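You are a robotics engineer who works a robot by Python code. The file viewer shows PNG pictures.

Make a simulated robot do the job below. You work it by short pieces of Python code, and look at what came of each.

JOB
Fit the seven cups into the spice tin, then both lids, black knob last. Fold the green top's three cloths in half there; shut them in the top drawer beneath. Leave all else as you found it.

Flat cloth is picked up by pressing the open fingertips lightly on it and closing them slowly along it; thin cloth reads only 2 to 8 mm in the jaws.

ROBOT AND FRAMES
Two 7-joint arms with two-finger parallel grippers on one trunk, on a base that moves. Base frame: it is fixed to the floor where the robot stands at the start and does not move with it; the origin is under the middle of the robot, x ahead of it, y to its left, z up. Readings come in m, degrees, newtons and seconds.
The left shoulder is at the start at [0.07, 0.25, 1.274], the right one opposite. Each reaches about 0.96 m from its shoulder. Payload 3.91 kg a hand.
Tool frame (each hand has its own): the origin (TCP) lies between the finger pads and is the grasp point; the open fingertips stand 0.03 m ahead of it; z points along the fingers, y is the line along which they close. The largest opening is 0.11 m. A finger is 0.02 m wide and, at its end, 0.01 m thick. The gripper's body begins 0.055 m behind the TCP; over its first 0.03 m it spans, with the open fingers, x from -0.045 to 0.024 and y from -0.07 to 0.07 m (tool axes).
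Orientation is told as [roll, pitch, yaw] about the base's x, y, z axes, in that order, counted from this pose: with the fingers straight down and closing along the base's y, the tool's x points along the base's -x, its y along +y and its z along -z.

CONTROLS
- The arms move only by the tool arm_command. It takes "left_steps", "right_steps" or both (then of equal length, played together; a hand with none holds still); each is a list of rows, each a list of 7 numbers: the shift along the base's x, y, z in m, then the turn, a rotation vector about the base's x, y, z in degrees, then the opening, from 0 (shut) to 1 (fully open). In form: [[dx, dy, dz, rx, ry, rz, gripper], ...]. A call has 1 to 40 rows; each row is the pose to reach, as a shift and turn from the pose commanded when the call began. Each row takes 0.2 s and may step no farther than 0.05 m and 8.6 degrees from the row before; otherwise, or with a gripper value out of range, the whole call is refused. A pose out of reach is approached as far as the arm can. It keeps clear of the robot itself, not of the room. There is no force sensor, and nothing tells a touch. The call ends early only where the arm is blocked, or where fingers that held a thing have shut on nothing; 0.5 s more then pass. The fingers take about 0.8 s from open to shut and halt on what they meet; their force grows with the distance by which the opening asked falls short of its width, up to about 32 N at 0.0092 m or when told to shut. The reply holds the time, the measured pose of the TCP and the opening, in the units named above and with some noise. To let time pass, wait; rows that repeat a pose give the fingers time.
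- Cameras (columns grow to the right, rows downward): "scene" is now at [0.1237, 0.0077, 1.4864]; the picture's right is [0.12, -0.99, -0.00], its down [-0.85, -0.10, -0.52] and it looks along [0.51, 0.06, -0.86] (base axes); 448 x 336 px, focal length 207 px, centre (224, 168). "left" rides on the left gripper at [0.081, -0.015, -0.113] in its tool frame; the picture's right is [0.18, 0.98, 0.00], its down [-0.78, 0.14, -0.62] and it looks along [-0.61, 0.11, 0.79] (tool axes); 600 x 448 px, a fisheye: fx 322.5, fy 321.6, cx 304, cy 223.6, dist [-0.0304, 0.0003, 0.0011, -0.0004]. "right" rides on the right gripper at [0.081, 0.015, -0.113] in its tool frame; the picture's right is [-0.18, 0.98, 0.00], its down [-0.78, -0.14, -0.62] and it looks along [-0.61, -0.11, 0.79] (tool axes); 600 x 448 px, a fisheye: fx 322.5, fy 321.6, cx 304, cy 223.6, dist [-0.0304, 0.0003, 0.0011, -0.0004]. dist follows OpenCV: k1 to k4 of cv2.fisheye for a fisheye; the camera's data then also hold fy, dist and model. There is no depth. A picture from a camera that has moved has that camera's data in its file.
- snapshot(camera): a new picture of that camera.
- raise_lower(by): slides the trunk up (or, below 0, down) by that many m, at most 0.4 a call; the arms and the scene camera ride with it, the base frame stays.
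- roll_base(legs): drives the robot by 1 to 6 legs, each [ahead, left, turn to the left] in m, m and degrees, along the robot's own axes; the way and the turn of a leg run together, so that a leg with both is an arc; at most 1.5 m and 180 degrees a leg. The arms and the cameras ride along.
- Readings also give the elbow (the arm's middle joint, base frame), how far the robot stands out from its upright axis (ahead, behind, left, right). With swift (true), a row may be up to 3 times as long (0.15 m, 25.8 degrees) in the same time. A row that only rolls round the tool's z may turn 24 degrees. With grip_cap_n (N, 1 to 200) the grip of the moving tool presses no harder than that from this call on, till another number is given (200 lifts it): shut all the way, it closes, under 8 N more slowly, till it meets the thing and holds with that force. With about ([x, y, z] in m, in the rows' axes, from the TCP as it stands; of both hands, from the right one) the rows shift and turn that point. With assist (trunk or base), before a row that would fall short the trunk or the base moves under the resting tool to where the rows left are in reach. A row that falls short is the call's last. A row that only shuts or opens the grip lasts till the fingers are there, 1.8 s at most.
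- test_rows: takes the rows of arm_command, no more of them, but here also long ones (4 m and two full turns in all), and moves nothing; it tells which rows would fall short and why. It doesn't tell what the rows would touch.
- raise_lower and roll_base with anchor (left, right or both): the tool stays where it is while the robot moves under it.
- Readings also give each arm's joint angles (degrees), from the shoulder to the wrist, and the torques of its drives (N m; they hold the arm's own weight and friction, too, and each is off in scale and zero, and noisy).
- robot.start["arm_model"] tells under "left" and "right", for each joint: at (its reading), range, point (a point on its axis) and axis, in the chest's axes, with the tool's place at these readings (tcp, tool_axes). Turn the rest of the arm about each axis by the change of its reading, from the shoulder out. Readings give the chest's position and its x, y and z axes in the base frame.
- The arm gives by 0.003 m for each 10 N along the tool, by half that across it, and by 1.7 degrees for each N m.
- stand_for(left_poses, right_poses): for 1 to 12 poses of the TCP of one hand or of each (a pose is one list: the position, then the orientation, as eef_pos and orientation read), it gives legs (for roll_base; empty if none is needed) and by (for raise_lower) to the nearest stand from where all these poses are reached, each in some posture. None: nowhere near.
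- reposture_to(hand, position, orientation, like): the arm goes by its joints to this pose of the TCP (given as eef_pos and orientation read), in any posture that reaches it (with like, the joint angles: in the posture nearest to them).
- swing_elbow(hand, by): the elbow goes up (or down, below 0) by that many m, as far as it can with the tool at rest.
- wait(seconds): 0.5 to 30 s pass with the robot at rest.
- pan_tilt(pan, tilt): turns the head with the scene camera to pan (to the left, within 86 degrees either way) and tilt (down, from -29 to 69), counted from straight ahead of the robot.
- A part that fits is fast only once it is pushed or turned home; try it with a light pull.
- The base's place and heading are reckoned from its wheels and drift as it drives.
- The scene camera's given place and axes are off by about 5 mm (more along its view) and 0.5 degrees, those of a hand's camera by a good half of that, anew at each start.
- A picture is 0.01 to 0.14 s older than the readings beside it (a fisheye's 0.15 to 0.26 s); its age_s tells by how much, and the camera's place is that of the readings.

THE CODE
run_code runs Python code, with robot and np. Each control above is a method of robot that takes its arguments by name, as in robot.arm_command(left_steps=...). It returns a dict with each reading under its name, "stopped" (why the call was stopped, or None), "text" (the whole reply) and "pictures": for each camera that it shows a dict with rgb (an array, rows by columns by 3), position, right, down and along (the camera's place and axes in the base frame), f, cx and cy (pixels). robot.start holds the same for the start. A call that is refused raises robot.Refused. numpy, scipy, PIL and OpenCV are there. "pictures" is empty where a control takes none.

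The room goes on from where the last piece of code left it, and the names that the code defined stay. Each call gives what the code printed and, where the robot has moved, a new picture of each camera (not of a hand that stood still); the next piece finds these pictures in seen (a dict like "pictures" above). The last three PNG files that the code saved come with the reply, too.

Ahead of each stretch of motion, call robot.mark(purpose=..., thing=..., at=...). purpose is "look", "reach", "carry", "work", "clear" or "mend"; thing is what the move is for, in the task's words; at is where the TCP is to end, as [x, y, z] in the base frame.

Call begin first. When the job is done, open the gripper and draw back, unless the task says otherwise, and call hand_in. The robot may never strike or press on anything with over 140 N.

Request:
begin()

```text
The code runs in /workdir/runs/start0.
clock: 0.0
left_eef_pos: [0.4848, 0.1332, 0.8271]
left_orientation: [0.1, -0.2, 0.2]
left_opening: 0.11
left_joint angles: [33.4, 30.5, -57.9, 105.6, 43.9, -97.3, 58.1]
left_joint torques: [16.24, 4.46, 5.8, 7.05, -0.2, 0.25, -0.32]
left_elbow: [0.2732, 0.4391, 0.985]
right_eef_pos: [0.4692, -0.3554, 0.7952]
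right_orientation: [0.1, 0.2, 0.2]
right_opening: 0.11
right_joint angles: [7.1, 40.1, -20.6, 105.0, 40.1, -95.3, 25.2]
right_joint torques: [11.18, 11.49, 5.57, 7.94, 0.04, -0.02, -0.18]
right_elbow: [0.1271, -0.5021, 0.9679]
trunk travel left (down, up): [-0.709, 0.231]
robot x, y, heading: [0.0018, 0.0036, -0.1]
stands out: [0.54, 0.29, 0.52, 0.59]
chest position: [0.0037, -0.0007, 1.2736]
chest axes: [[1.0, 0.0, -0.0029], [0.0, 1.0, 0.0006], [0.0029, -0.0006, 1.0]]
head pan, tilt: [7.0, 58.7]
at 0 s; pictures: scene, right, left
```

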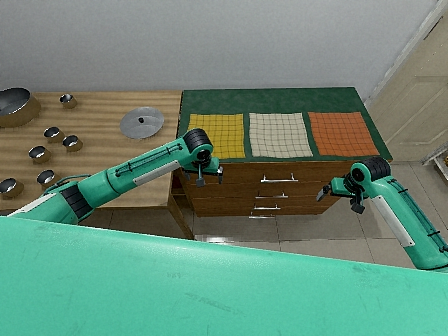

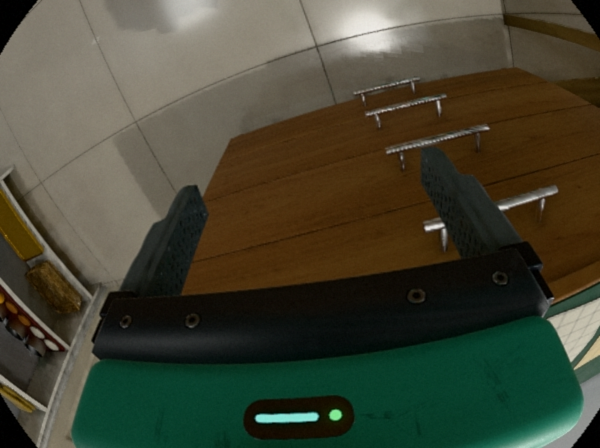

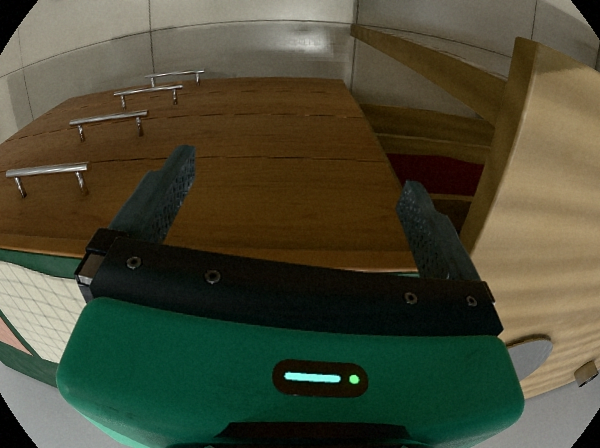

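```python
import numpy as np, cv2, pprint
from PIL import Image
s=robot.start
for k,v in s.items():
    if k not in('pictures',): print(k, v)
for c,p in s['pictures'].items():
    print(c,{k:v for k,v in p.items() if k!='rgb'})
def save(img,name,scale=1,crop=None):
    if crop: img=img[crop[1]:crop[3],crop[0]:crop[2]]
    im=Image.fromarray(np.ascontiguousarray(img))
    if scale!=1: im=im.resize((int(im.width*scale),int(im.height*scale)),Image.LANCZOS)
    im.save(name)
save(s['pictures']['scene']['rgb'],'a.png',3)
print([m for m in dir(robot) if not m.startswith('_')])
```

```text
stopped None
text clock: 0.0
left_eef_pos: [0.4848, 0.1332, 0.8271]
left_orientation: [0.1, -0.2, 0.2]
left_opening: 0.11
left_joint angles: [33.4, 30.5, -57.9, 105.6, 43.9, -97.3, 58.1]
left_joint torques: [16.24, 4.46, 5.8, 7.05, -0.2, 0.25, -0.32]
left_elbow: [0.2732, 0.4391, 0.985]
right_eef_pos: [0.4692, -0.3554, 0.7952]
right_orientation: [0.1, 0.2, 0.2]
right_opening: 0.11
right_joint angles: [7.1, 40.1, -20.6, 105.0, 40.1, -95.3, 25.2]
right_joint torques: [11.18, 11.49, 5.57, 7.94, 0.04, -0.02, -0.18]
right_elbow: [0.1271, -0.5021, 0.9679]
trunk travel left (down, up): [-0.709, 0.231]
robot x, y, heading: [0.0018, 0.0036, -0.1]
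stands out: [0.54, 0.29, 0.52, 0.59]
chest position: [0.0037, -0.0007, 1.2736]
chest axes: [[1.0, 0.0, -0.0029], [0.0, 1.0, 0.0006], [0.0029, -0.0006, 1.0]]
head pan, tilt: [7.0, 58.7]
clock 0.0
left_eef_pos [0.4848, 0.1332, 0.8271]
left_orientation [0.1, -0.2, 0.2]
left_opening 0.11
left_joint angles [33.4, 30.5, -57.9, 105.6, 43.9, -97.3, 58.1]
left_joint torques [16.24, 4.46, 5.8, 7.05, -0.2, 0.25, -0.32]
left_elbow [0.2732, 0.4391, 0.985]
right_eef_pos [0.4692, -0.3554, 0.7952]
right_orientation [0.1, 0.2, 0.2]
right_opening 0.11
right_joint angles [7.1, 40.1, -20.6, 105.0, 40.1, -95.3, 25.2]
right_joint torques [11.18, 11.49, 5.57, 7.94, 0.04, -0.02, -0.18]
right_elbow [0.1271, -0.5021, 0.9679]
trunk travel left (down, up) [-0.709, 0.231]
robot x, y, heading [0.0018, 0.0036, -0.1]
stands out [0.54, 0.29, 0.52, 0.59]
chest position [0.0037, -0.0007, 1.2736]
chest axes [[1.0, 0.0, -0.0029], [0.0, 1.0, 0.0006], [0.0029, -0.0006, 1.0]]
head pan, tilt [7.0, 58.7]
arm_model {'left': {'at': [33.43, 30.51, -57.95, 105.63, 43.91, -97.3, 58.06], 'range': [[-66.0, 170.0], [-23.0, 147.0], [-147.0, 147.0], [2.0, 144.0], [-164.0, 164.0], [-115.0, 115.0], [-172.0, 172.0]], 'point': [[0.0663, 0.1751, 0.0004], [0.0663, 0.2507, 0.0004], [0.1235, 0.3116, -0.0858], [0.2706, 0.4391, -0.2881], [0.3458, 0.3455, -0.2867], [0.4783, 0.1341, -0.2536], [0.4788, 0.1342, -0.3086]], 'axis': [[0.0, -1.0, 0.0006], [0.833, 0.0003, 0.5533], [-0.4767, -0.5073, 0.7179], [-0.5569, -0.4576, -0.6931], [-0.5266, 0.8399, -0.1314], [-0.8467, -0.532, -0.0079], [-0.009, -0.0006, 1.0]], 'slides': [False, False, False, False, False, False, False], 'tcp': [0.48, 0.1343, -0.4436], 'tool_axes': [[-1.0, -0.0036, -0.009], [-0.0036, 1.0, 0.0006], [0.009, 0.0006, -1.0]]}, 'right': {'at': [7.15, 40.06, -20.62, 105.03, 40.14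, -95.26, 25.17], 'range': [[-66.0, 170.0], [-23.0, 147.0], [-147.0, 147.0], [2.0, 144.0], [-164.0, 164.0], [-115.0, 115.0], [-172.0, 172.0]], 'point': [[0.0663, -0.1737, 0.0006], [0.0663, -0.2493, 0.0007], [0.078, -0.3265, -0.0904], [0.1244, -0.5015, -0.3049], [0.2378, -0.462, -0.309], [0.464, -0.3545, -0.2852], [0.4642, -0.3545, -0.3402]], 'axis': [[0.0, -1.0, 0.0006], [-0.9919, -0.0001, -0.1273], [0.0974, -0.6441, -0.7587], [0.2725, -0.716, 0.6427], [0.8992, 0.4272, 0.0946], [0.429, -0.9033, 0.0012], [0.0031, 0.0001, -1.0]], 'slides': [False, False, False, False, False, False, False], 'tcp': [0.4646, -0.3545, -0.4752], 'tool_axes': [[-1.0, -0.0042, -0.0031], [-0.0042, 1.0, 0.0001], [0.0031, 0.0001, -1.0]]}}
scene {'position': array([0.1237, 0.0077, 1.4864]), 'right': array([ 1.211e-01, -9.926e-01, -9.000e-04]), 'down': array([-0.8494, -0.1032, -0.5175]), 'along': array([ 0.5136,  0.0635, -0.8557]), 'f': 207.3, 'cx': 224.0, 'cy': 168.0, 'age_s': 0.033}
right {'position': array([ 0.3888, -0.3414,  0.9082]), 'right': array([1.755e-01, 9.845e-01, 2.000e-04]), 'down': array([ 0.7779, -0.1388,  0.6129]), 'along': array([ 0.6034, -0.1074, -0.7902]), 'f': 322.5, 'cx': 304.0, 'cy': 223.6, 'fy': 321.6, 'dist': array([-0.0304,  0.0003,  0.0011, -0.0004]), 'model': 'fisheye', 'age_s': 0.201}
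left {'position': array([0.4034, 0.1187, 0.9388]), 'right': array([-1.806e-01,  9.835e-01,  9.000e-04]), 'down': array([0.7736, 0.1414, 0.6177]), 'along': array([ 0.6075,  0.1123, -0.7864]), 'f': 322.5, 'cx': 304.0, 'cy': 223.6, 'fy': 321.6, 'dist': array([-0.0304,  0.0003,  0.0011, -0.0004]), 'model': 'fisheye', 'age_s': 0.227}
['Refused', 'start']
at 0 s; pictures: a.png
```

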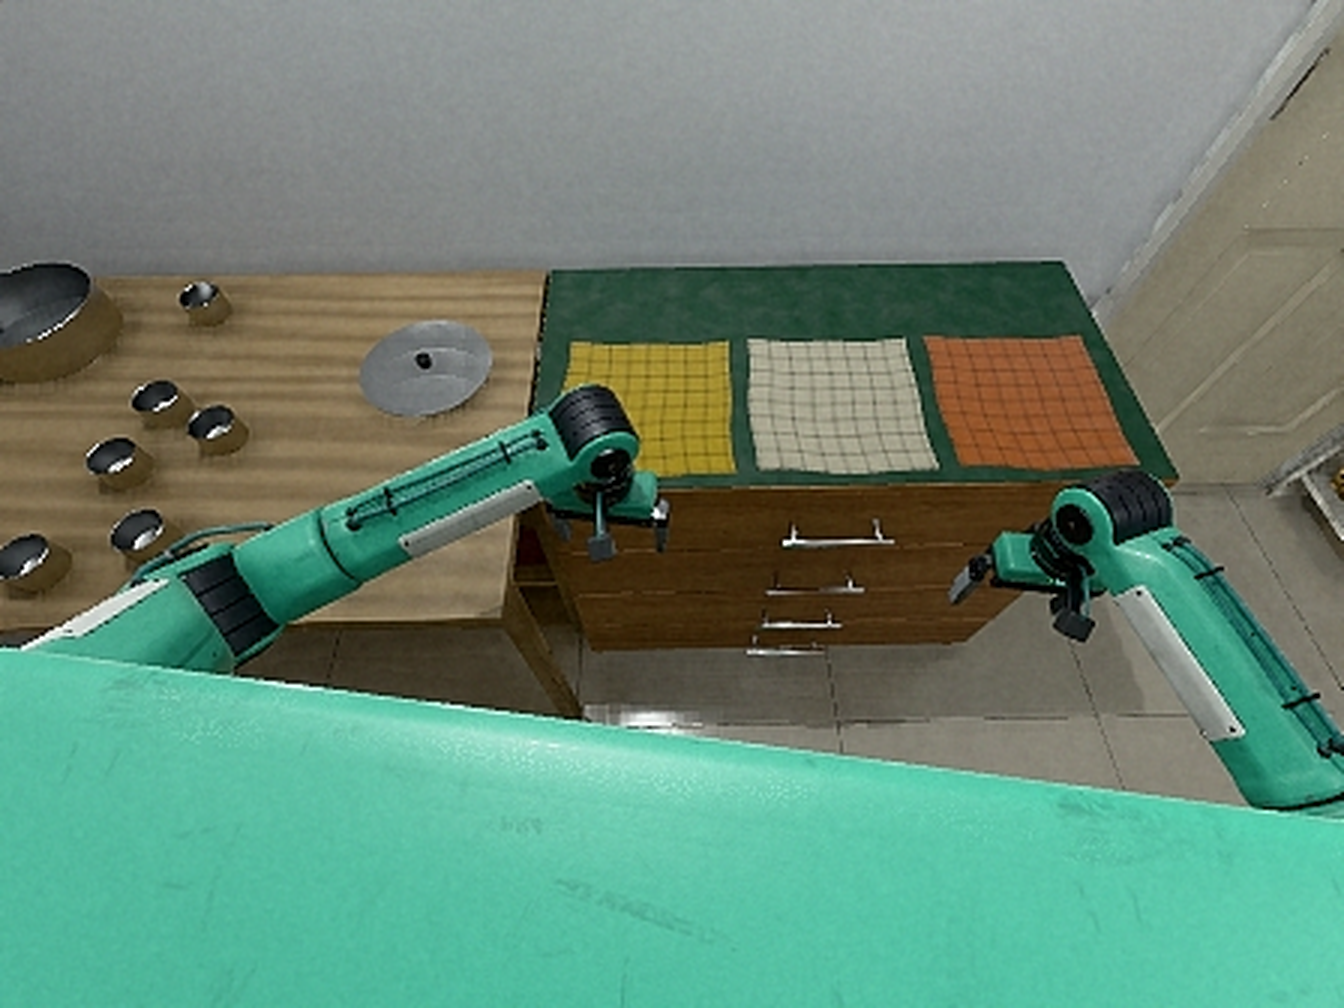

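```python
from scipy.spatial.transform import Rotation as Rot
P0=dict(s['pictures'])
def ray(p,u,v):
    if p.get('model')=='fisheye':
        K=np.array([[p['f'],0,p['cx']],[0,p['fy'],p['cy']],[0,0,1]])
        xd=(u-p['cx'])/p['f']; yd=(v-p['cy'])/p['fy']
        td=np.hypot(xd,yd); th=td; k=p['dist']
        for _ in range(20):
            f=th*(1+k[0]*th**2+k[1]*th**4+k[2]*th**6+k[3]*th**8)-td
            df=1+3*k[0]*th**2+5*k[1]*th**4+7*k[2]*th**6+9*k[3]*th**8
            th-=f/df
        d=np.array([np.sin(th)*xd/max(td,1e-9),np.sin(th)*yd/max(td,1e-9),np.cos(th)])
    else:
        d=np.array([(u-p['cx'])/p['f'],(v-p['cy'])/p['f'],1.0])
    w=d[0]*np.array(p['right'])+d[1]*np.array(p['down'])+d[2]*np.array(p['along'])
    return w/np.linalg.norm(w)
def proj(p,X):
    X=np.atleast_2d(np.array(X,float))-np.array(p['position'])
    x=X@np.array(p['right']);y=X@np.array(p['down']);z=X@np.array(p['along'])
    if p.get('model')=='fisheye':
        r=np.hypot(x,y);th=np.arctan2(r,z);k=p['dist']
        td=th*(1+k[0]*th**2+k[1]*th**4+k[2]*th**6+k[3]*th**8)
        return np.stack([p['cx']+p['f']*td*x/np.maximum(r,1e-9),p['cy']+p['fy']*td*y/np.maximum(r,1e-9)],1)
    return np.stack([p['cx']+p['f']*x/z,p['cy']+p['f']*y/z],1)
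def onz(p,u,v,z):
    d=ray(p,u,v);o=np.array(p['position']);return o+d*(z-o[2])/d[2]
def onx(p,u,v,x):
    d=ray(p,u,v);o=np.array(p['position']);return o+d*(x-o[0])/d[0]
def tri(obs):
    A=np.zeros((3,3));b=np.zeros(3)
    for p,u,v in obs:
        d=ray(p,u,v);M=np.eye(3)-np.outer(d,d);A+=M;b+=M@np.array(p['position'])
    X=np.linalg.solve(A,b)
    return X,[np.round(proj(p,X)[0]-[u,v],1) for p,u,v in obs]
np.set_printoptions(precision=4,suppress=True,linewidth=150)
robot.mark(purpose='look',thing='spice tin, cups and lids',at=[0.4848,0.1332,0.8271])
r=robot.pan_tilt(pan=48,tilt=45)
print(r['text'])
r=robot.snapshot(camera='scene'); S1=r['pictures']['scene']
save(S1['rgb'],'a.png',3)
```

```text
clock: 1.5
left_eef_pos: [0.4846, 0.1336, 0.8273]
left_orientation: [0.1, -0.1, 0.2]
left_opening: 0.11
left_joint angles: [33.4, 30.6, -57.9, 105.7, 44.0, -97.4, 58.1]
left_joint torques: [16.47, 4.33, 6.23, 6.18, -0.22, 0.26, -0.23]
left_elbow: [0.2732, 0.4391, 0.985]
right_eef_pos: [0.4689, -0.3549, 0.7951]
right_orientation: [0.1, 0.2, 0.2]
right_opening: 0.11
right_joint angles: [7.2, 40.0, -20.6, 105.0, 40.2, -95.3, 25.2]
right_joint torques: [11.11, 11.33, 6.0, 8.0, 0.01, -0.03, -0.17]
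right_elbow: [0.1271, -0.5021, 0.9679]
trunk travel left (down, up): [-0.709, 0.231]
robot x, y, heading: [0.0018, 0.0036, -0.1]
stands out: [0.54, 0.29, 0.52, 0.59]
chest position: [0.0037, -0.0007, 1.2736]
chest axes: [[1.0, 0.0, -0.0029], [0.0, 1.0, 0.0006], [0.0029, -0.0006, 1.0]]
head pan, tilt: [48.1, 45.0]
at 1 s; pictures: scene, a.png
```

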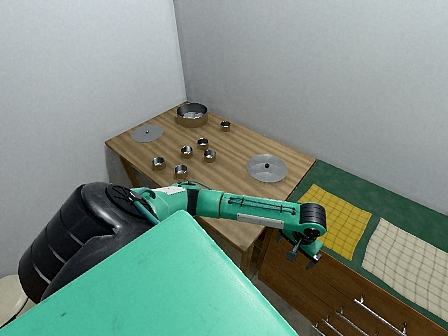

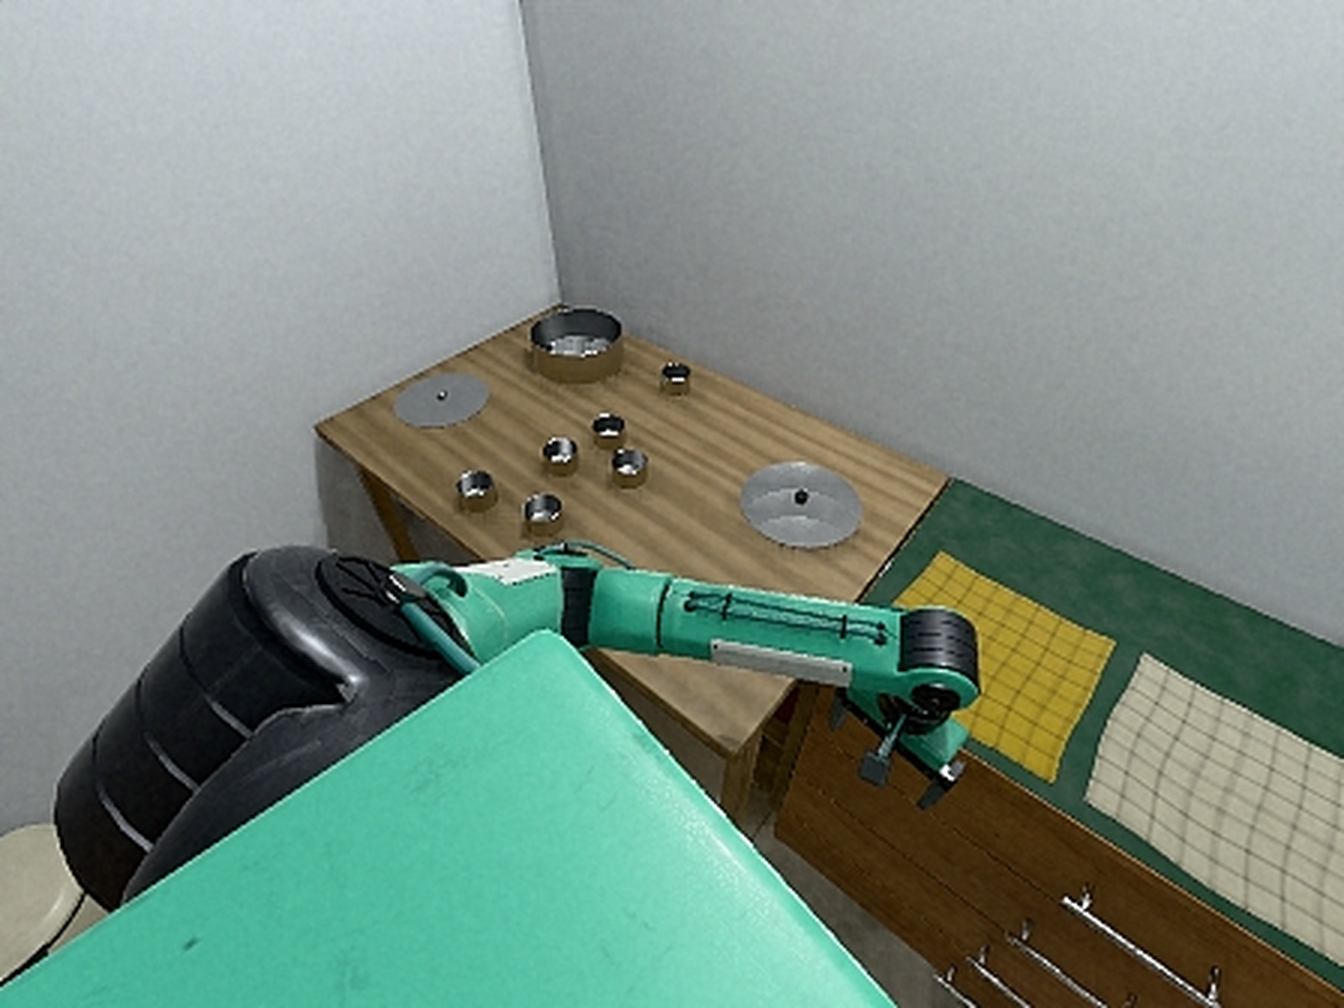

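```python
print({k:v for k,v in S1.items() if k!='rgb'})
save(P0['left']['rgb'],'a.png',2.2); save(P0['right']['rgb'],'b.png',2.2)
save(P0['scene']['rgb'],'c.png',5,(140,70,410,240))
```

```text
{'position': array([0.1103, 0.0616, 1.505 ]), 'right': array([ 0.7441, -0.668 , -0.0025]), 'down': array([-0.4741, -0.5255, -0.7064]), 'along': array([ 0.4706,  0.5269, -0.7078]), 'f': 207.3, 'cx': 224.0, 'cy': 168.0, 'age_s': 0.04}
at 1 s; pictures: a.png, b.png, c.png
```

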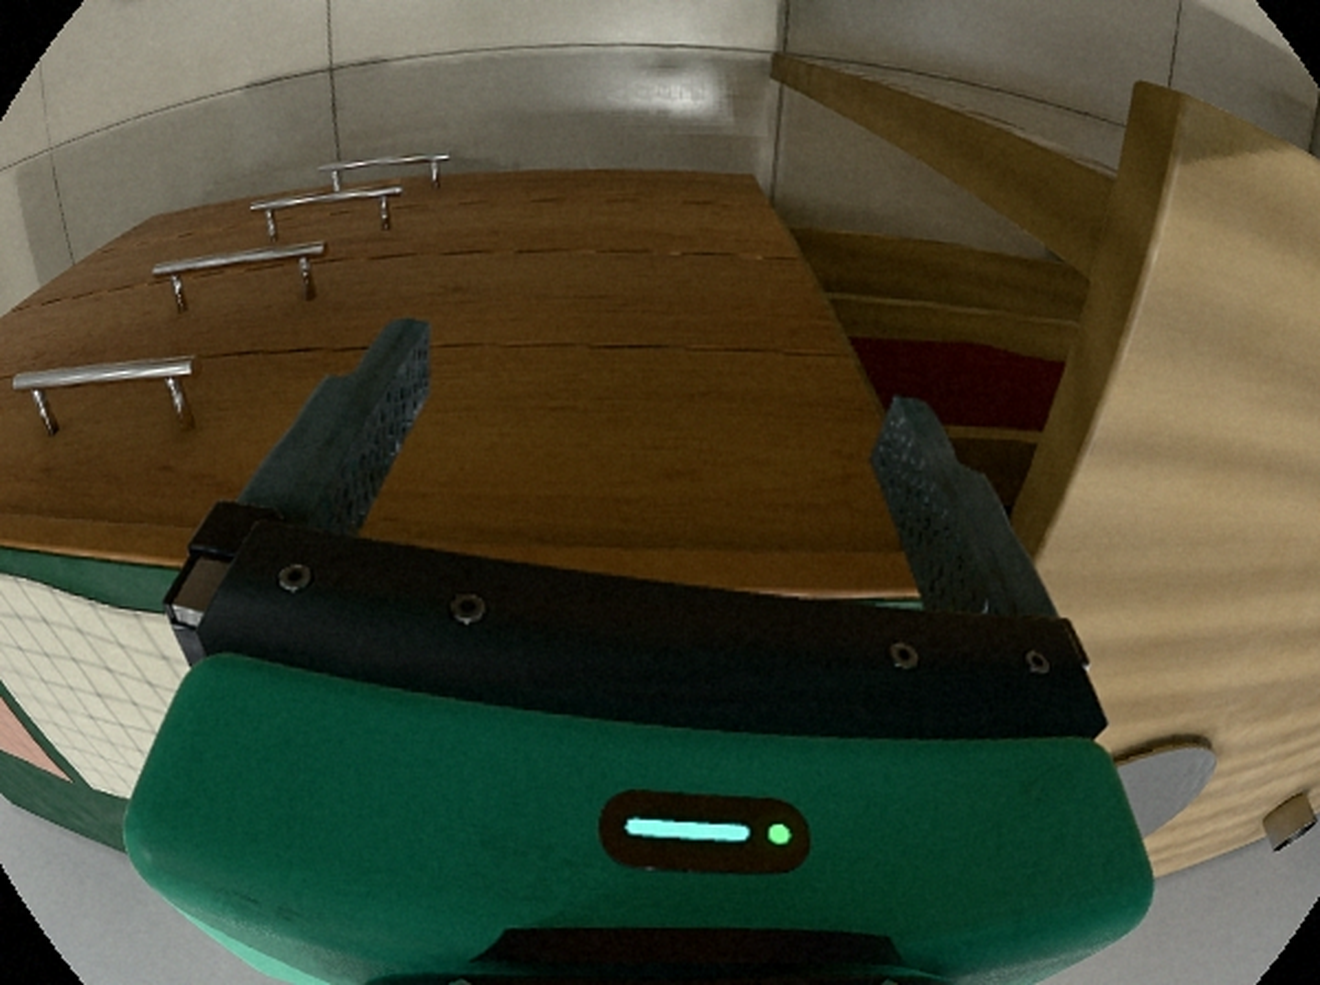

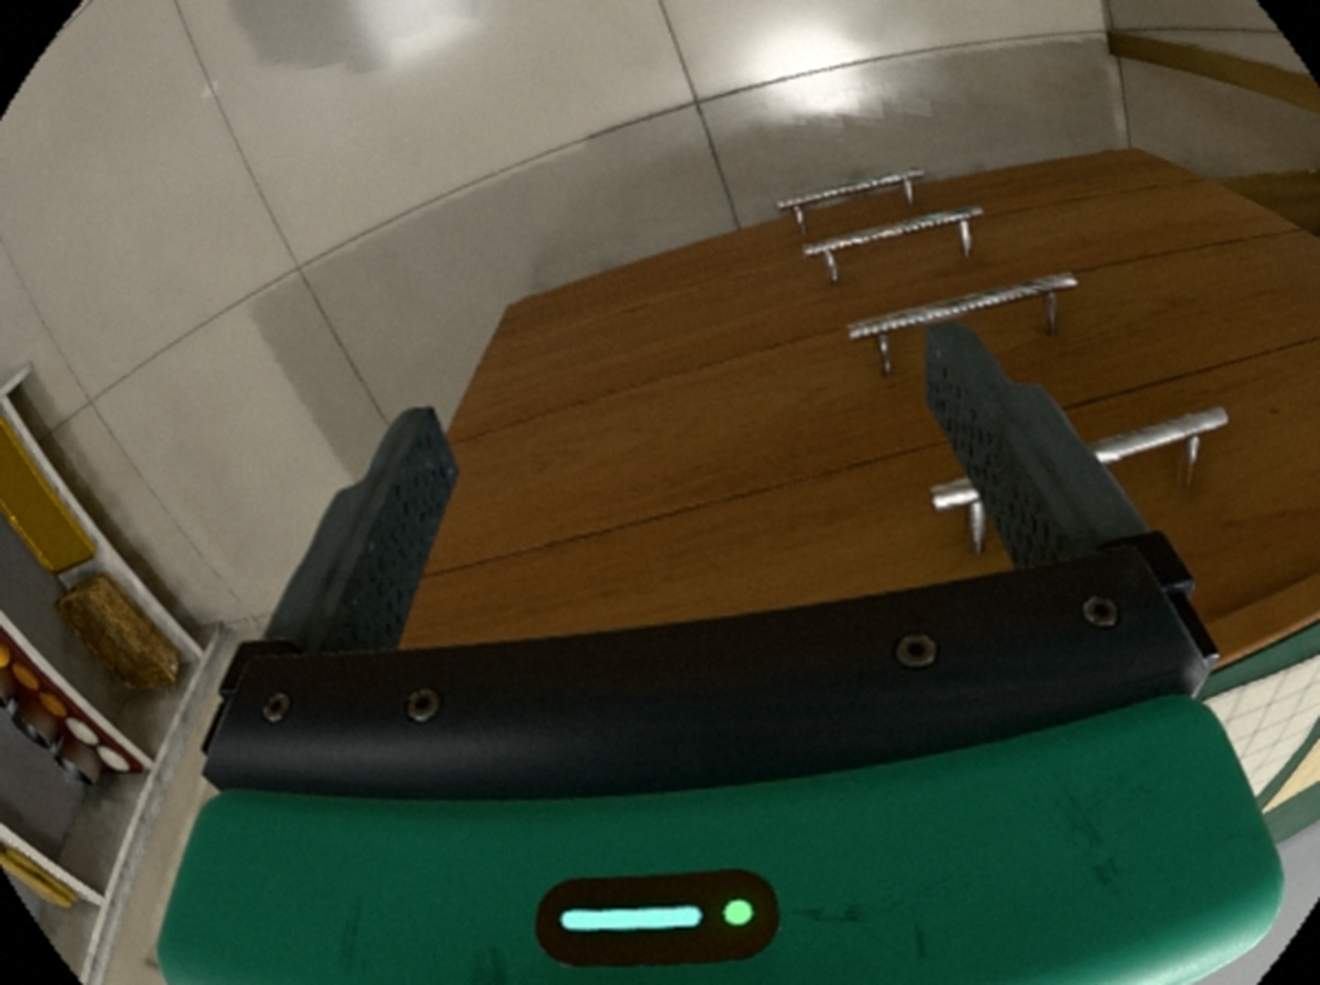

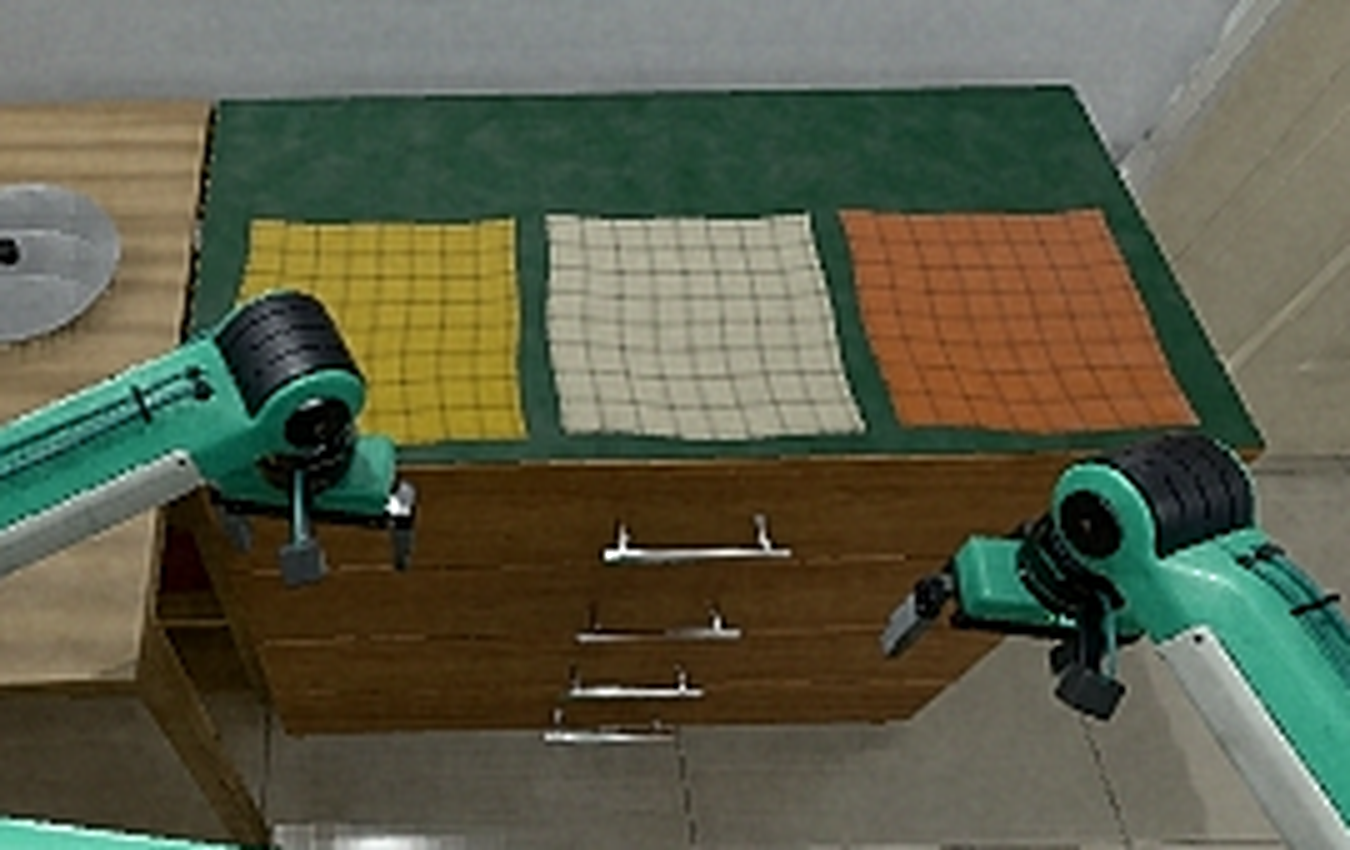

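```python
S0=P0['scene'];L0=P0['left'];R0=P0['right']
print('h+',tri([(S0,140+604/5,70+555/5),(L0,192/2.2,366/2.2),(R0,1226/2.2,416/2.2)]))
print('h-',tri([(S0,140+790/5,70+552/5),(L0,15/2.2,381/2.2),(R0,933/2.2,497/2.2)]))
print('h2+',tri([(S0,140+578/5,70+637/5),(L0,325/2.2,247/2.2),(R0,1076/2.2,281/2.2)]))
print('post base+',tri([(S0,140+622/5,70+527/5),(L0,186/2.2,427/2.2),(R0,1189/2.2,484/2.2)]))
print('post base-',tri([(S0,140+760/5,70+518/5),(L0,52/2.2,433/2.2),(R0,979/2.2,551/2.2)]))
print('table corner',tri([(S0,140+137/5,70+677/5),(L0,1186/2.2,95/2.2),(S1,735/3,755/3)]))
print('dresser bottom',tri([(S0,140+288/5,70+735/5),(L0,753/2.2,176/2.2),(R0,1138/2.2,149/2.2)]))
print('cup far',tri([(S0,200/3,295/3),(L0,1293/2.2,835/2.2)]))
print('cream cloth corner',tri([(S0,140+560/5,70+432/5),(R0,1320/2.2,655/2.2)]))
for z in(0.72,0.75,0.78):
    print(z)
    for n,u,v in [('tin',577,355),('cup',676,385),('cup',608,437),('cup',560,462),('cup',629,475),('cup',477,498),('cup',543,520),('lidin',441,399),('lid',801,505),('tFL',315,428),('tBL',562,303),('tBR',948,478),('tFR',735,755)]:
        print(n,onz(S1,u/3,v/3,z))
```

```text
h+ (array([ 0.5687, -0.0954,  0.6736]), [array([-1.3, -1. ]), array([-3.5, -3.2]), array([-2.1, -0.2])])
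h- (array([ 0.5938, -0.2604,  0.67  ]), [array([-1.3, -1. ]), array([-1.9, -2.5]), array([-3., -0.])])
h2+ (array([ 0.5686, -0.0955,  0.4984]), [array([-1.1, -1.4]), array([-2.1, -3.1]), array([-1.8, -1.3])])
post base+ (array([ 0.6054, -0.11  ,  0.6731]), [array([-1.4, -2.1]), array([-4.4, -4.8]), array([-2. , -3.2])])
post base- (array([ 0.6279, -0.2344,  0.672 ]), [array([-1.4, -1.6]), array([-2.8, -3.1]), array([-2.8, -2.1])])
table corner (array([0.3707, 0.2447, 0.779 ]), [array([-0.2, -0.8]), array([-4.5, -7.9]), array([-0.3, -0.7])])
dresser bottom (array([0.5587, 0.2491, 0.0901]), [array([-0.4, -1.5]), array([-0.4, -3. ]), array([-0.8, -0.6])])
cup far (array([0.8195, 0.8434, 0.8179]), [array([ 0.2, -0.2]), array([ 0.4, -0.5])])
cream cloth corner (array([ 0.6362, -0.0539,  0.7723]), [array([ 1.5, -2.5]), array([  3.3, -10.8])])
0.72
tin [0.7966 1.1626 0.72  ]
cup [0.8863 0.9158 0.72  ]
cup [0.6636 0.8725 0.72  ]
cup [0.549 0.874 0.72 ]
cup [0.6237 0.7569 0.72  ]
cup [0.3814 0.8928 0.72  ]
cup [0.4393 0.7671 0.72  ]
lidin [0.4767 1.2155 0.72  ]
lid [0.801  0.4904 0.72  ]
tFL [0.2387 1.2955 0.72  ]
tBL [0.9169 1.3969 0.72  ]
tBR [1.0585 0.3533 0.72  ]
tFR [0.3906 0.2569 0.72  ]
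0.75
tin [0.7704 1.1206 0.75  ]
cup [0.8567 0.8832 0.75  ]
cup [0.6425 0.8415 0.75  ]
cup [0.5322 0.843  0.75  ]
cup [0.6041 0.7303 0.75  ]
cup [0.3711 0.8611 0.75  ]
cup [0.4267 0.7401 0.75  ]
lidin [0.4627 1.1714 0.75  ]
lid [0.7746 0.474  0.75  ]
tFL [0.2338 1.2483 0.75  ]
tBL [0.8861 1.3459 0.75  ]
tBR [1.0223 0.3421 0.75  ]
tFR [0.3799 0.2495 0.75  ]
0.78
tin [0.7442 1.0785 0.78  ]
cup [0.827  0.8505 0.78  ]
cup [0.6214 0.8105 0.78  ]
cup [0.5154 0.8119 0.78  ]
cup [0.5845 0.7038 0.78  ]
cup [0.3607 0.8293 0.78  ]
cup [0.4142 0.7131 0.78  ]
lidin [0.4487 1.1273 0.78  ]
lid [0.7482 0.4576 0.78  ]
tFL [0.2289 1.2012 0.78  ]
tBL [0.8552 1.2949 0.78  ]
tBR [0.9861 0.331  0.78  ]
tFR [0.3692 0.242  0.78  ]
at 1 s; pictures: none, as the robot has not moved
```

```python
robot.mark(purpose='look',thing='way to the spice tin table',at=[0.4848,0.1332,0.8271])
r=robot.pan_tilt(pan=85,tilt=45)
r=robot.snapshot(camera='scene'); S2=r['pictures']['scene']
print({k:v for k,v in S2.items() if k!='rgb'})
save(S2['rgb'],'a.png',3)
```

```text
{'position': array([0.0616, 0.0828, 1.5051]), 'right': array([ 0.9962, -0.0872, -0.0029]), 'down': array([-0.0636, -0.7036, -0.7077]), 'along': array([ 0.0597,  0.7052, -0.7065]), 'f': 207.3, 'cx': 224.0, 'cy': 168.0, 'age_s': 0.031}
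at 3 s; pictures: scene, a.png
```

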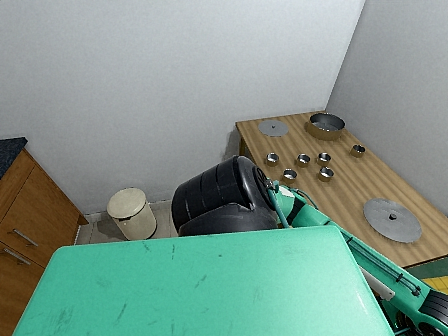

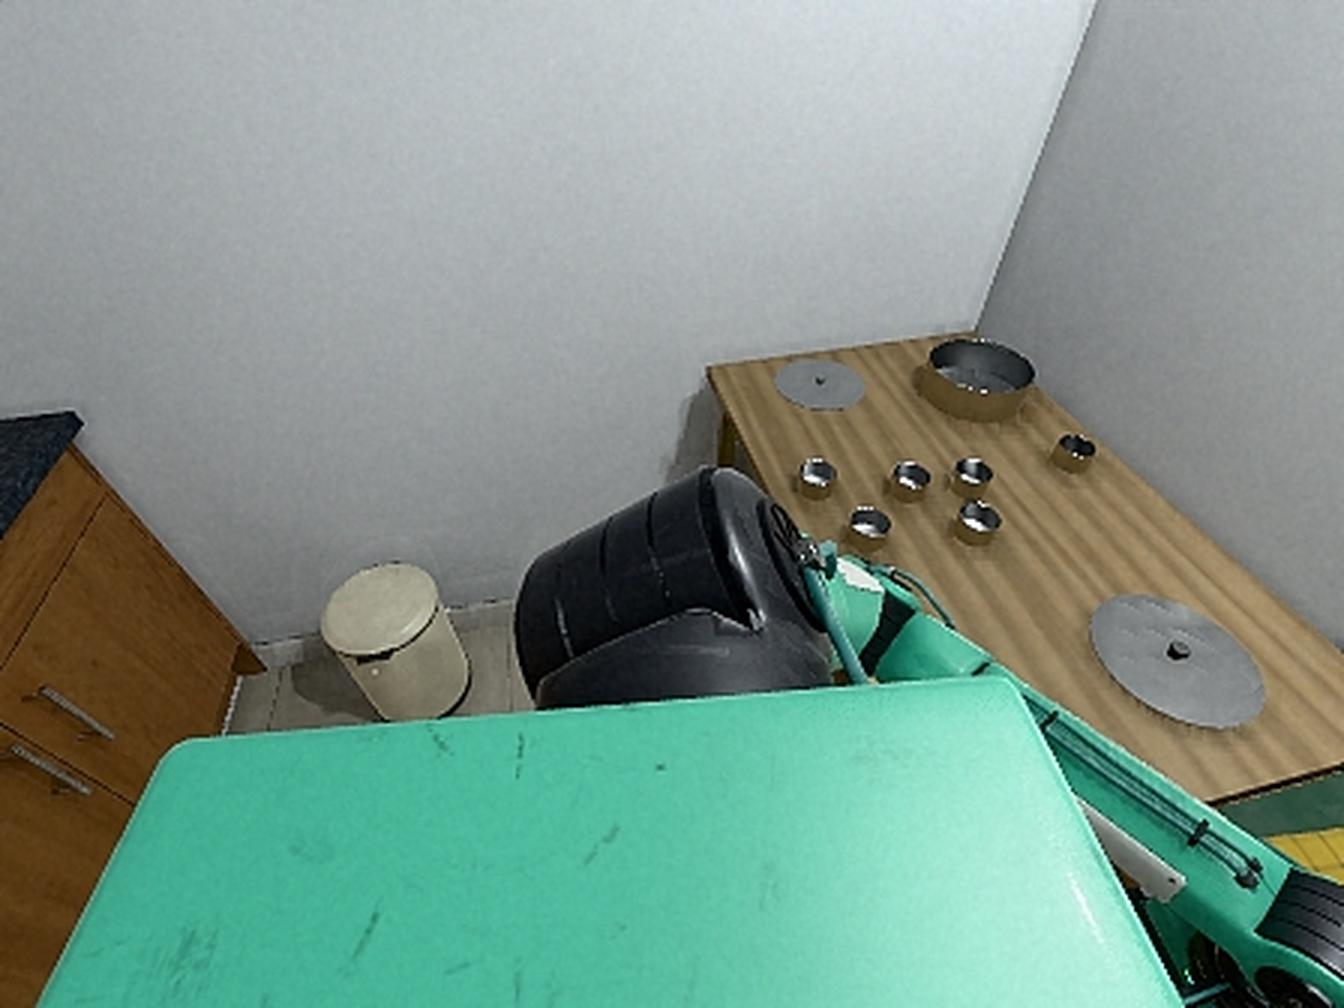

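```python
TH=np.radians(8.4)
def room(X): 
    X=np.array(X);c,s_=np.cos(TH),np.sin(TH);return np.array([X[0]*c+X[1]*s_,-X[0]*s_+X[1]*c,*X[2:]])
def unroom(X):
    X=np.array(X);c,s_=np.cos(TH),np.sin(TH);return np.array([X[0]*c-X[1]*s_,X[0]*s_+X[1]*c,*X[2:]])
for n,u,v,z in [('bin base R',470,675,0),('bin base front',425,718,0),('wall base',270,667,0),('wall base2',500,622,0),('cab corner top',78,415,0.9),('cab base',238,680,0),('tFL',707,367,0.775),('tBL',975,332,0.775),('bin top',380,605,0.35)]:
    X=onz(S2,u/3,v/3,z);print(n,X,room(X))
# chest top corners
for z in (1.36,1.38,1.40): print(z,onz(S2,1010/3,677/3,z),onz(S2,175/3,745/3,z), onz(S1,555/3,630/3,z))
for n,u,v in [('tin',577,355),('cup',676,385),('cup',608,437),('cup',560,462),('cup',629,475),('cup',477,498),('cup',543,520),('lidin',441,399),('lid',801,505),('tFL',315,428),('tBL',562,303),('tBR',948,478),('tFR',735,755)]:
    print(n,room(onz(S1,u/3,v/3,0.785)))
save(S2['rgb'],'a.png',7,(245,100,435,250))
save(S0['rgb'],'b.png',7,(0,70,180,220))
```

```text
bin base R [-0.4089  0.9858  0.    ] [-0.2605  1.035   0.    ]
bin base front [-0.506   0.8723 -0.    ] [-0.3732  0.9368 -0.    ]
wall base [-0.9545  1.0587  0.    ] [-0.7896  1.1868  0.    ]
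wall base2 [-0.3467  1.1504  0.    ] [-0.175   1.1887  0.    ]
cab corner top [-0.825   0.9759  0.9   ] [-0.6736  1.0859  0.9   ]
cab base [-1.0255  1.0259  0.    ] [-0.8647  1.1647  0.    ]
tFL [0.2336 1.2166 0.775 ] [0.4088 1.1694 0.775 ]
tBL [0.8636 1.3049 0.775 ] [1.045  1.1647 0.775 ]
bin top [-0.5277  0.9728  0.35  ] [-0.3799  1.0395  0.35  ]
1.36 [0.1551 0.1569 1.36  ] [-0.0513  0.1573  1.36  ] [0.1503 0.1547 1.36  ]
1.38 [0.1423 0.1467 1.38  ] [-0.0357  0.147   1.38  ] [0.1448 0.1419 1.38  ]
1.4 [0.1294 0.1365 1.4   ] [-0.0202  0.1367  1.4   ] [0.1393 0.129  1.4   ]
tin [0.8884 0.9519 0.785 ]
cup [0.9367 0.716  0.785 ]
cup [0.7288 0.7064 0.785 ]
cup [0.625  0.7232 0.785 ]
cup [0.6771 0.6069 0.785 ]
cup [0.4755 0.7627 0.785 ]
cup [0.5112 0.6408 0.785 ]
lidin [0.6052 1.0427 0.785 ]
lid [0.8022 0.3413 0.785 ]
tFL [0.3999 1.1472 0.785 ]
tBL [1.0289 1.1484 0.785 ]
tBR [1.0176 0.1824 0.785 ]
tFR [0.3986 0.1845 0.785 ]
at 3 s; pictures: a.png, b.png
```

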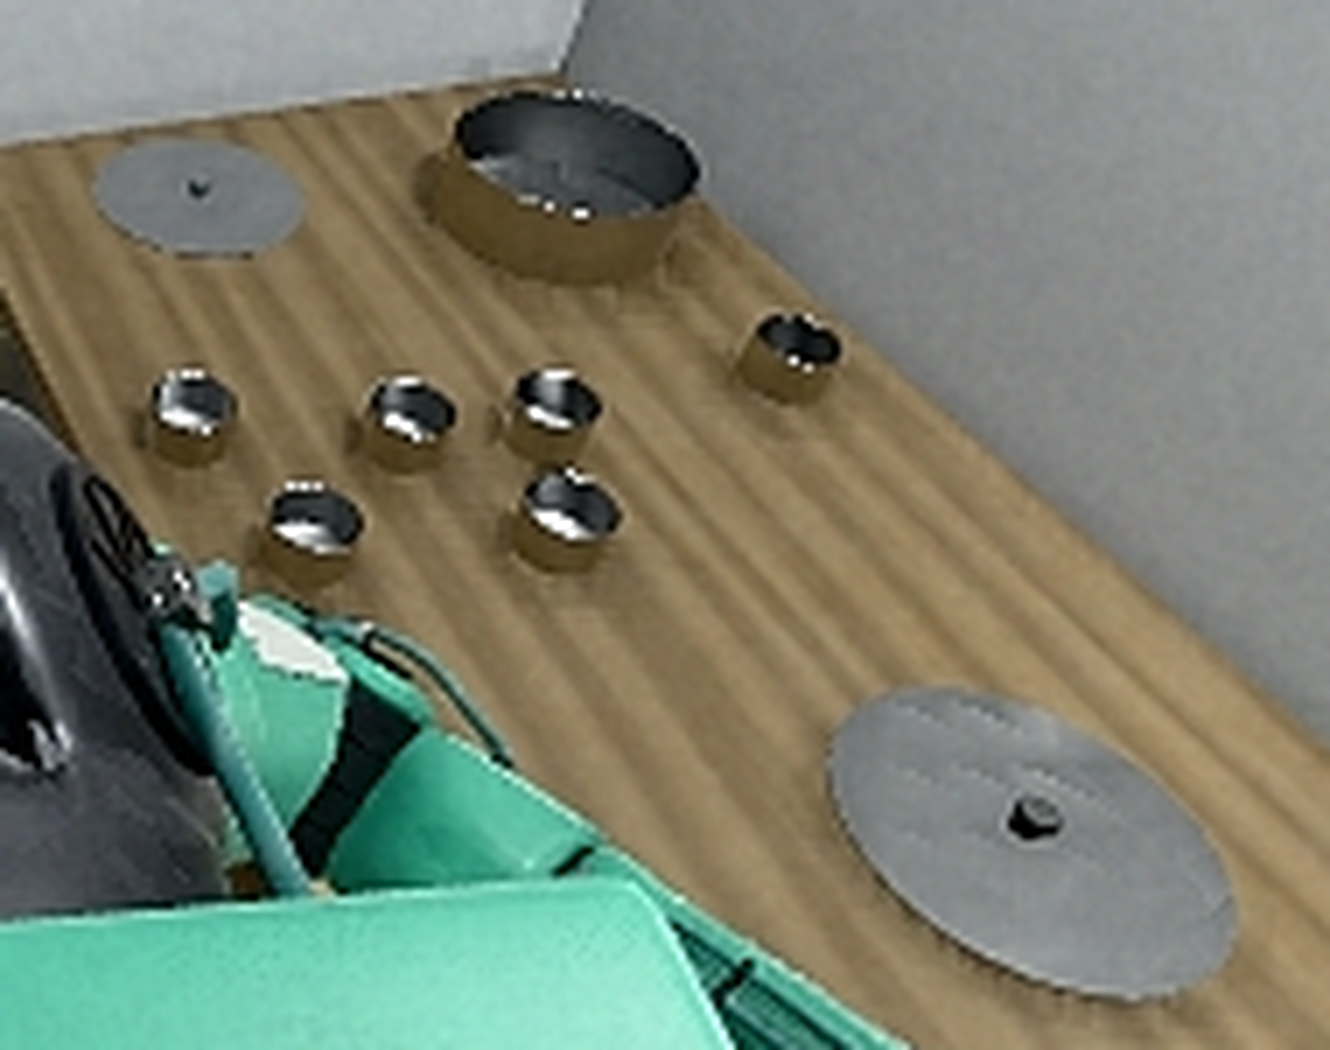

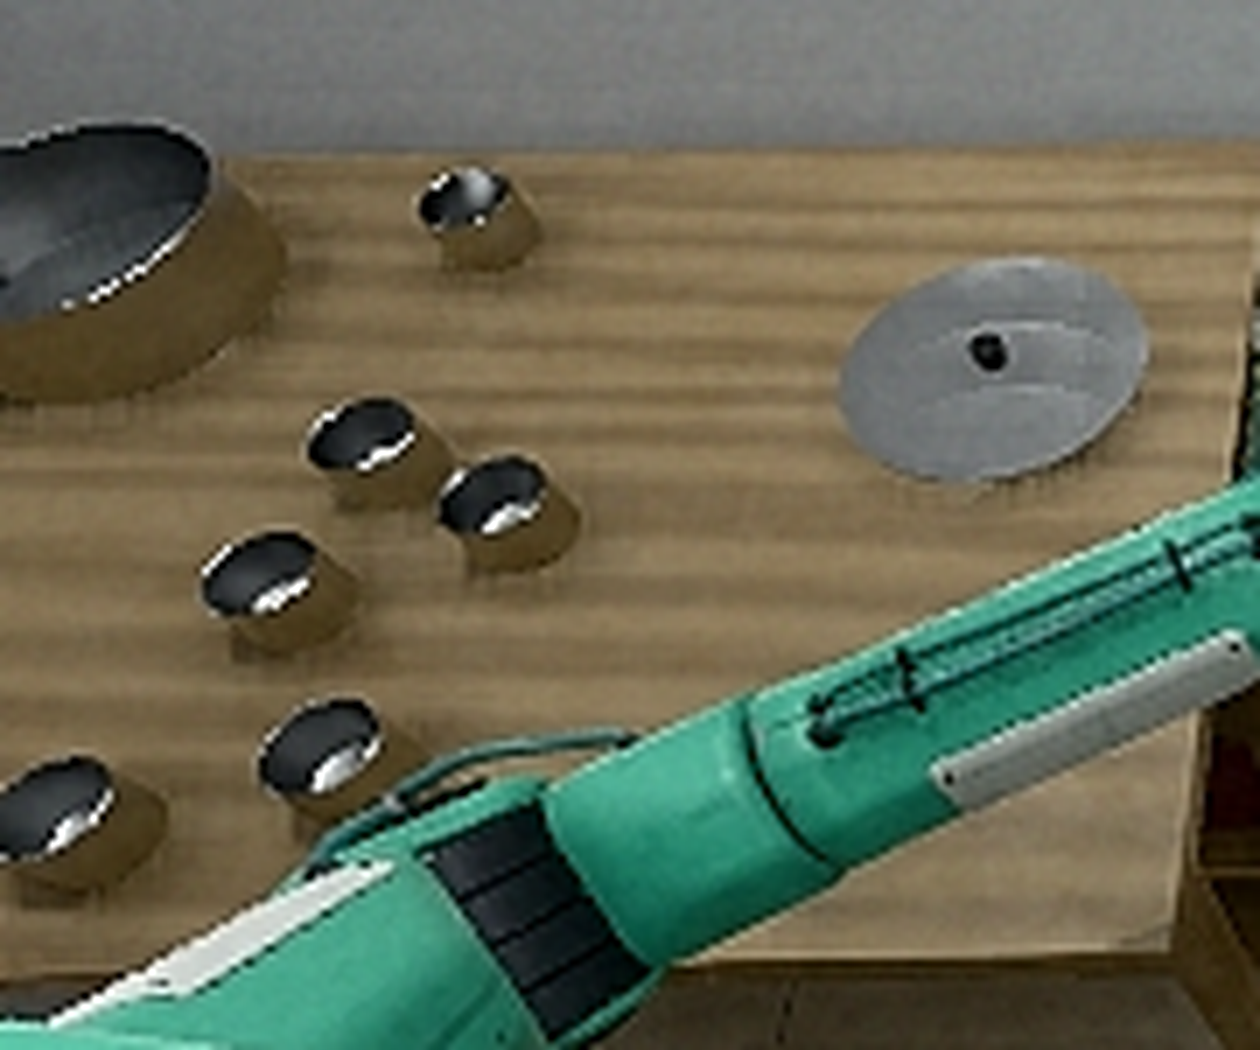

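```python
def pose(Xr,z,yaw=8.4): 
    X=unroom(Xr);return [float(X[0]),float(X[1]),z,0,0,yaw]
pts=[(0.95,0.97),(0.89,1.02),(0.937,0.716),(0.475,0.763),(0.605,1.043),(0.80,0.34),(0.5,0.5)]
poses=[pose(p,0.82) for p in pts]+[pose((0.95,0.97),0.93)]
try:
    r=robot.stand_for(left_poses=poses);print(r)
except Exception as e: print(e)
try:
    r=robot.test_rows(left_steps=[[0.1,0.2,0.1,0,0,0,1],[0.3,0.3,0.1,0,0,0,1]]);print(r)
except Exception as e: print(e)
AM=s['arm_model']
def fk(hand,q):
    m=AM[hand];R=np.eye(3);t=np.zeros(3);pts=[];axs=[]
    for i in range(7):
        a=R@np.array(m['axis'][i]);p=R@np.array(m['point'][i])+t
        pts.append(p);axs.append(a)
        Ri=Rot.from_rotvec(a/np.linalg.norm(a)*np.radians(q[i]-m['at'][i])).as_matrix()
        R=Ri@R;t=Ri@(t-p)+p
    return R@np.array(m['tcp'])+t,R@np.array(m['tool_axes']).T,np.array(pts),np.array(axs)
print(fk('left',[0]*7))
```

```text
{'stopped': None, 'text': 'legs: [[0.225, 0.6, 0.0], [0.0, 0.0, -30.0]]\nby: 0.1', 'legs': [[0.225, 0.6, 0.0], [0.0, 0.0, -30.0]], 'by': 0.1, 'pictures': {}}
{'stopped': None, 'text': 'every row is in reach', 'every row is in reach': '', 'pictures': {}}
(array([ 0.069 ,  0.2502, -0.9598]), array([[-1.    , -0.0001,  0.0027],
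       [-0.0001,  1.    , -0.0006],
       [-0.0027, -0.0006, -1.    ]]), array([[ 0.0663,  0.1751,  0.0004],
       [ 0.0663,  0.2507,  0.0004],
       [ 0.0666,  0.2506, -0.1197],
       [ 0.0874,  0.2505, -0.3996],
       [ 0.0678,  0.2505, -0.5181],
       [ 0.0685,  0.2503, -0.7698],
       [ 0.0686,  0.2503, -0.8248]]), array([[ 0.    , -1.    ,  0.0006],
       [ 1.    , -0.    ,  0.0028],
       [-0.0029,  0.0005,  1.    ],
       [ 0.    , -1.    ,  0.0006],
       [-0.0028,  0.0006,  1.    ],
       [-0.    , -1.    ,  0.0007],
       [-0.0027,  0.0006,  1.    ]]))
at 3 s; pictures: scene
```

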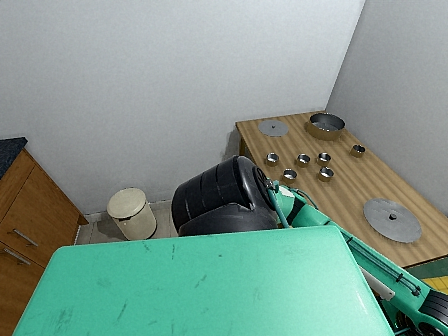

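```python
from scipy.optimize import least_squares
RD=np.diag([-1.,1,-1])
def ori2R(o): return Rot.from_euler('xyz',o,degrees=True).as_matrix()@RD
def R2ori(R): return Rot.from_matrix(R@RD).as_euler('xyz',degrees=True)
def swivel(hand,pts):
    S,E,W=pts[1],pts[3],pts[5];n=(W-S)/np.linalg.norm(W-S)
    d=np.array([0,0,-1.]);d=d-n*(d@n);d/=np.linalg.norm(d);l=np.cross(n,d)*(1 if hand=='left' else -1)
    e=E-S;return np.degrees(np.arctan2(e@l,e@d))
def ik(hand,p,R,sw,q0=None):
    m=AM[hand];lo,hi=np.array(m['range']).T
    q0=np.array(m['at']) if q0 is None else np.array(q0)
    def f(q):
        t,Rt,pts,_=fk(hand,q)
        return np.r_[(t-p)*1000,Rot.from_matrix(Rt@R.T).as_rotvec()*300,(swivel(hand,pts)-sw)*0.05]
    r=least_squares(f,np.clip(q0,lo+1,hi-1),bounds=(lo,hi));return r.x,np.linalg.norm(r.fun[:6]),fk(hand,r.x)[2]
print(swivel('left',fk('left',AM['left']['at'])[2]),swivel('right',fk('right',AM['right']['at'])[2]))
def Rz(a): return Rot.from_euler('z',a,degrees=True).as_matrix()
for st in [(0.15,0.57,-20,1.274),(0.13,0.56,-20,1.224)]:
    print(st)
    c=np.array([st[0],st[1],st[3]]);Rb=Rz(st[2])
    for p in [(0.955,0.97,.83),(0.89,1.02,.83),(0.89,0.95,.95),(0.937,0.716,.82),(0.475,0.763,.82),(0.475,0.763,.95),(0.605,1.043,.81),(0.80,0.34,.82),(0.5,0.5,.82)]:
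        q,e,pts=ik('left',Rb.T@(np.array(p)-c),Rb.T@RD,50)
        print(p,np.round(q),round(e,1),'elbow',Rb@pts[3]+c)
```

```text
53.70338798353722 51.50515053809514
(0.15, 0.57, -20, 1.274)
(0.955, 0.97, 0.83) [ 41.  44. -21.  44.  46. -85.   2.] 0.0 elbow [0.5873 0.9654 1.0659]
(0.89, 1.02, 0.83) [ 24.  48.  -5.  60.  45. -90.   2.] 0.0 elbow [0.5198 1.0165 1.0362]
(0.89, 0.95, 0.95) [  29.   51.   -9.   77.   50. -104.   15.] 0.0 elbow [0.5357 1.027  1.0636]
(0.937, 0.716, 0.82) [ 44.  31. -36.  57.  45. -88.  28.] 0.0 elbow [0.6055 0.8795 1.0365]
(0.475, 0.763, 0.82) [-29.  38. -12. 137.  26. -96.  54.] 0.0 elbow [0.2515 1.0576 0.9866]
(0.475, 0.763, 0.95) [ -13.   44.   -8.  144.   48. -115.   63.] 48.1 elbow [0.3477 1.0571 0.9866]
(0.605, 1.043, 0.81) [ 105.  105. -147.  108.   70.  -52.   32.] 0.1 elbow [0.3502 1.1779 1.2329]
(0.8, 0.34, 0.82) [ 55.   0. -60.  48.  46. -85.  60.] 0.0 elbow [0.6058 0.6526 1.0536]
(0.5, 0.5, 0.82) [  31.   26.  -73.  117.   38. -100.   98.] 0.0 elbow [0.5373 0.8658 0.964 ]
(0.13, 0.56, -20, 1.224)
(0.955, 0.97, 0.83) [ 48.  45. -24.  42.  47. -88.   0.] 0.0 elbow [0.5855 0.9565 1.045 ]
(0.89, 1.02, 0.83) [ 30.  51.  -8.  59.  47. -93.   1.] 0.0 elbow [0.5196 1.0118 1.0122]
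(0.89, 0.95, 0.95) [  37.   54.  -13.   73.   53. -107.   14.] 0.0 elbow [0.5386 1.0181 1.0442]
(0.937, 0.716, 0.82) [ 49.  32. -36.  57.  47. -92.  27.] 0.0 elbow [0.6014 0.8731 1.0102]
(0.475, 0.763, 0.82) [ -26.   38.   -5.  142.   32. -105.   53.] 0.0 elbow [0.2493 1.0468 0.9334]
(0.475, 0.763, 0.95) [  -4.   54.   -6.  144.   65. -115.   71.] 54.1 elbow [0.3935 1.0745 0.9874]
(0.605, 1.043, 0.81) [ -26.   35.   39.  109.   44. -103.    2.] 0.0 elbow [0.2412 1.0418 0.9297]
(0.8, 0.34, 0.82) [ 58.   2. -58.  51.  47. -90.  60.] 0.0 elbow [0.6016 0.6527 1.021 ]
(0.5, 0.5, 0.82) [  33.   27.  -67.  121.   43. -106.   97.] 0.0 elbow [0.5288 0.8593 0.9242]
at 3 s; pictures: none, as the robot has not moved
```

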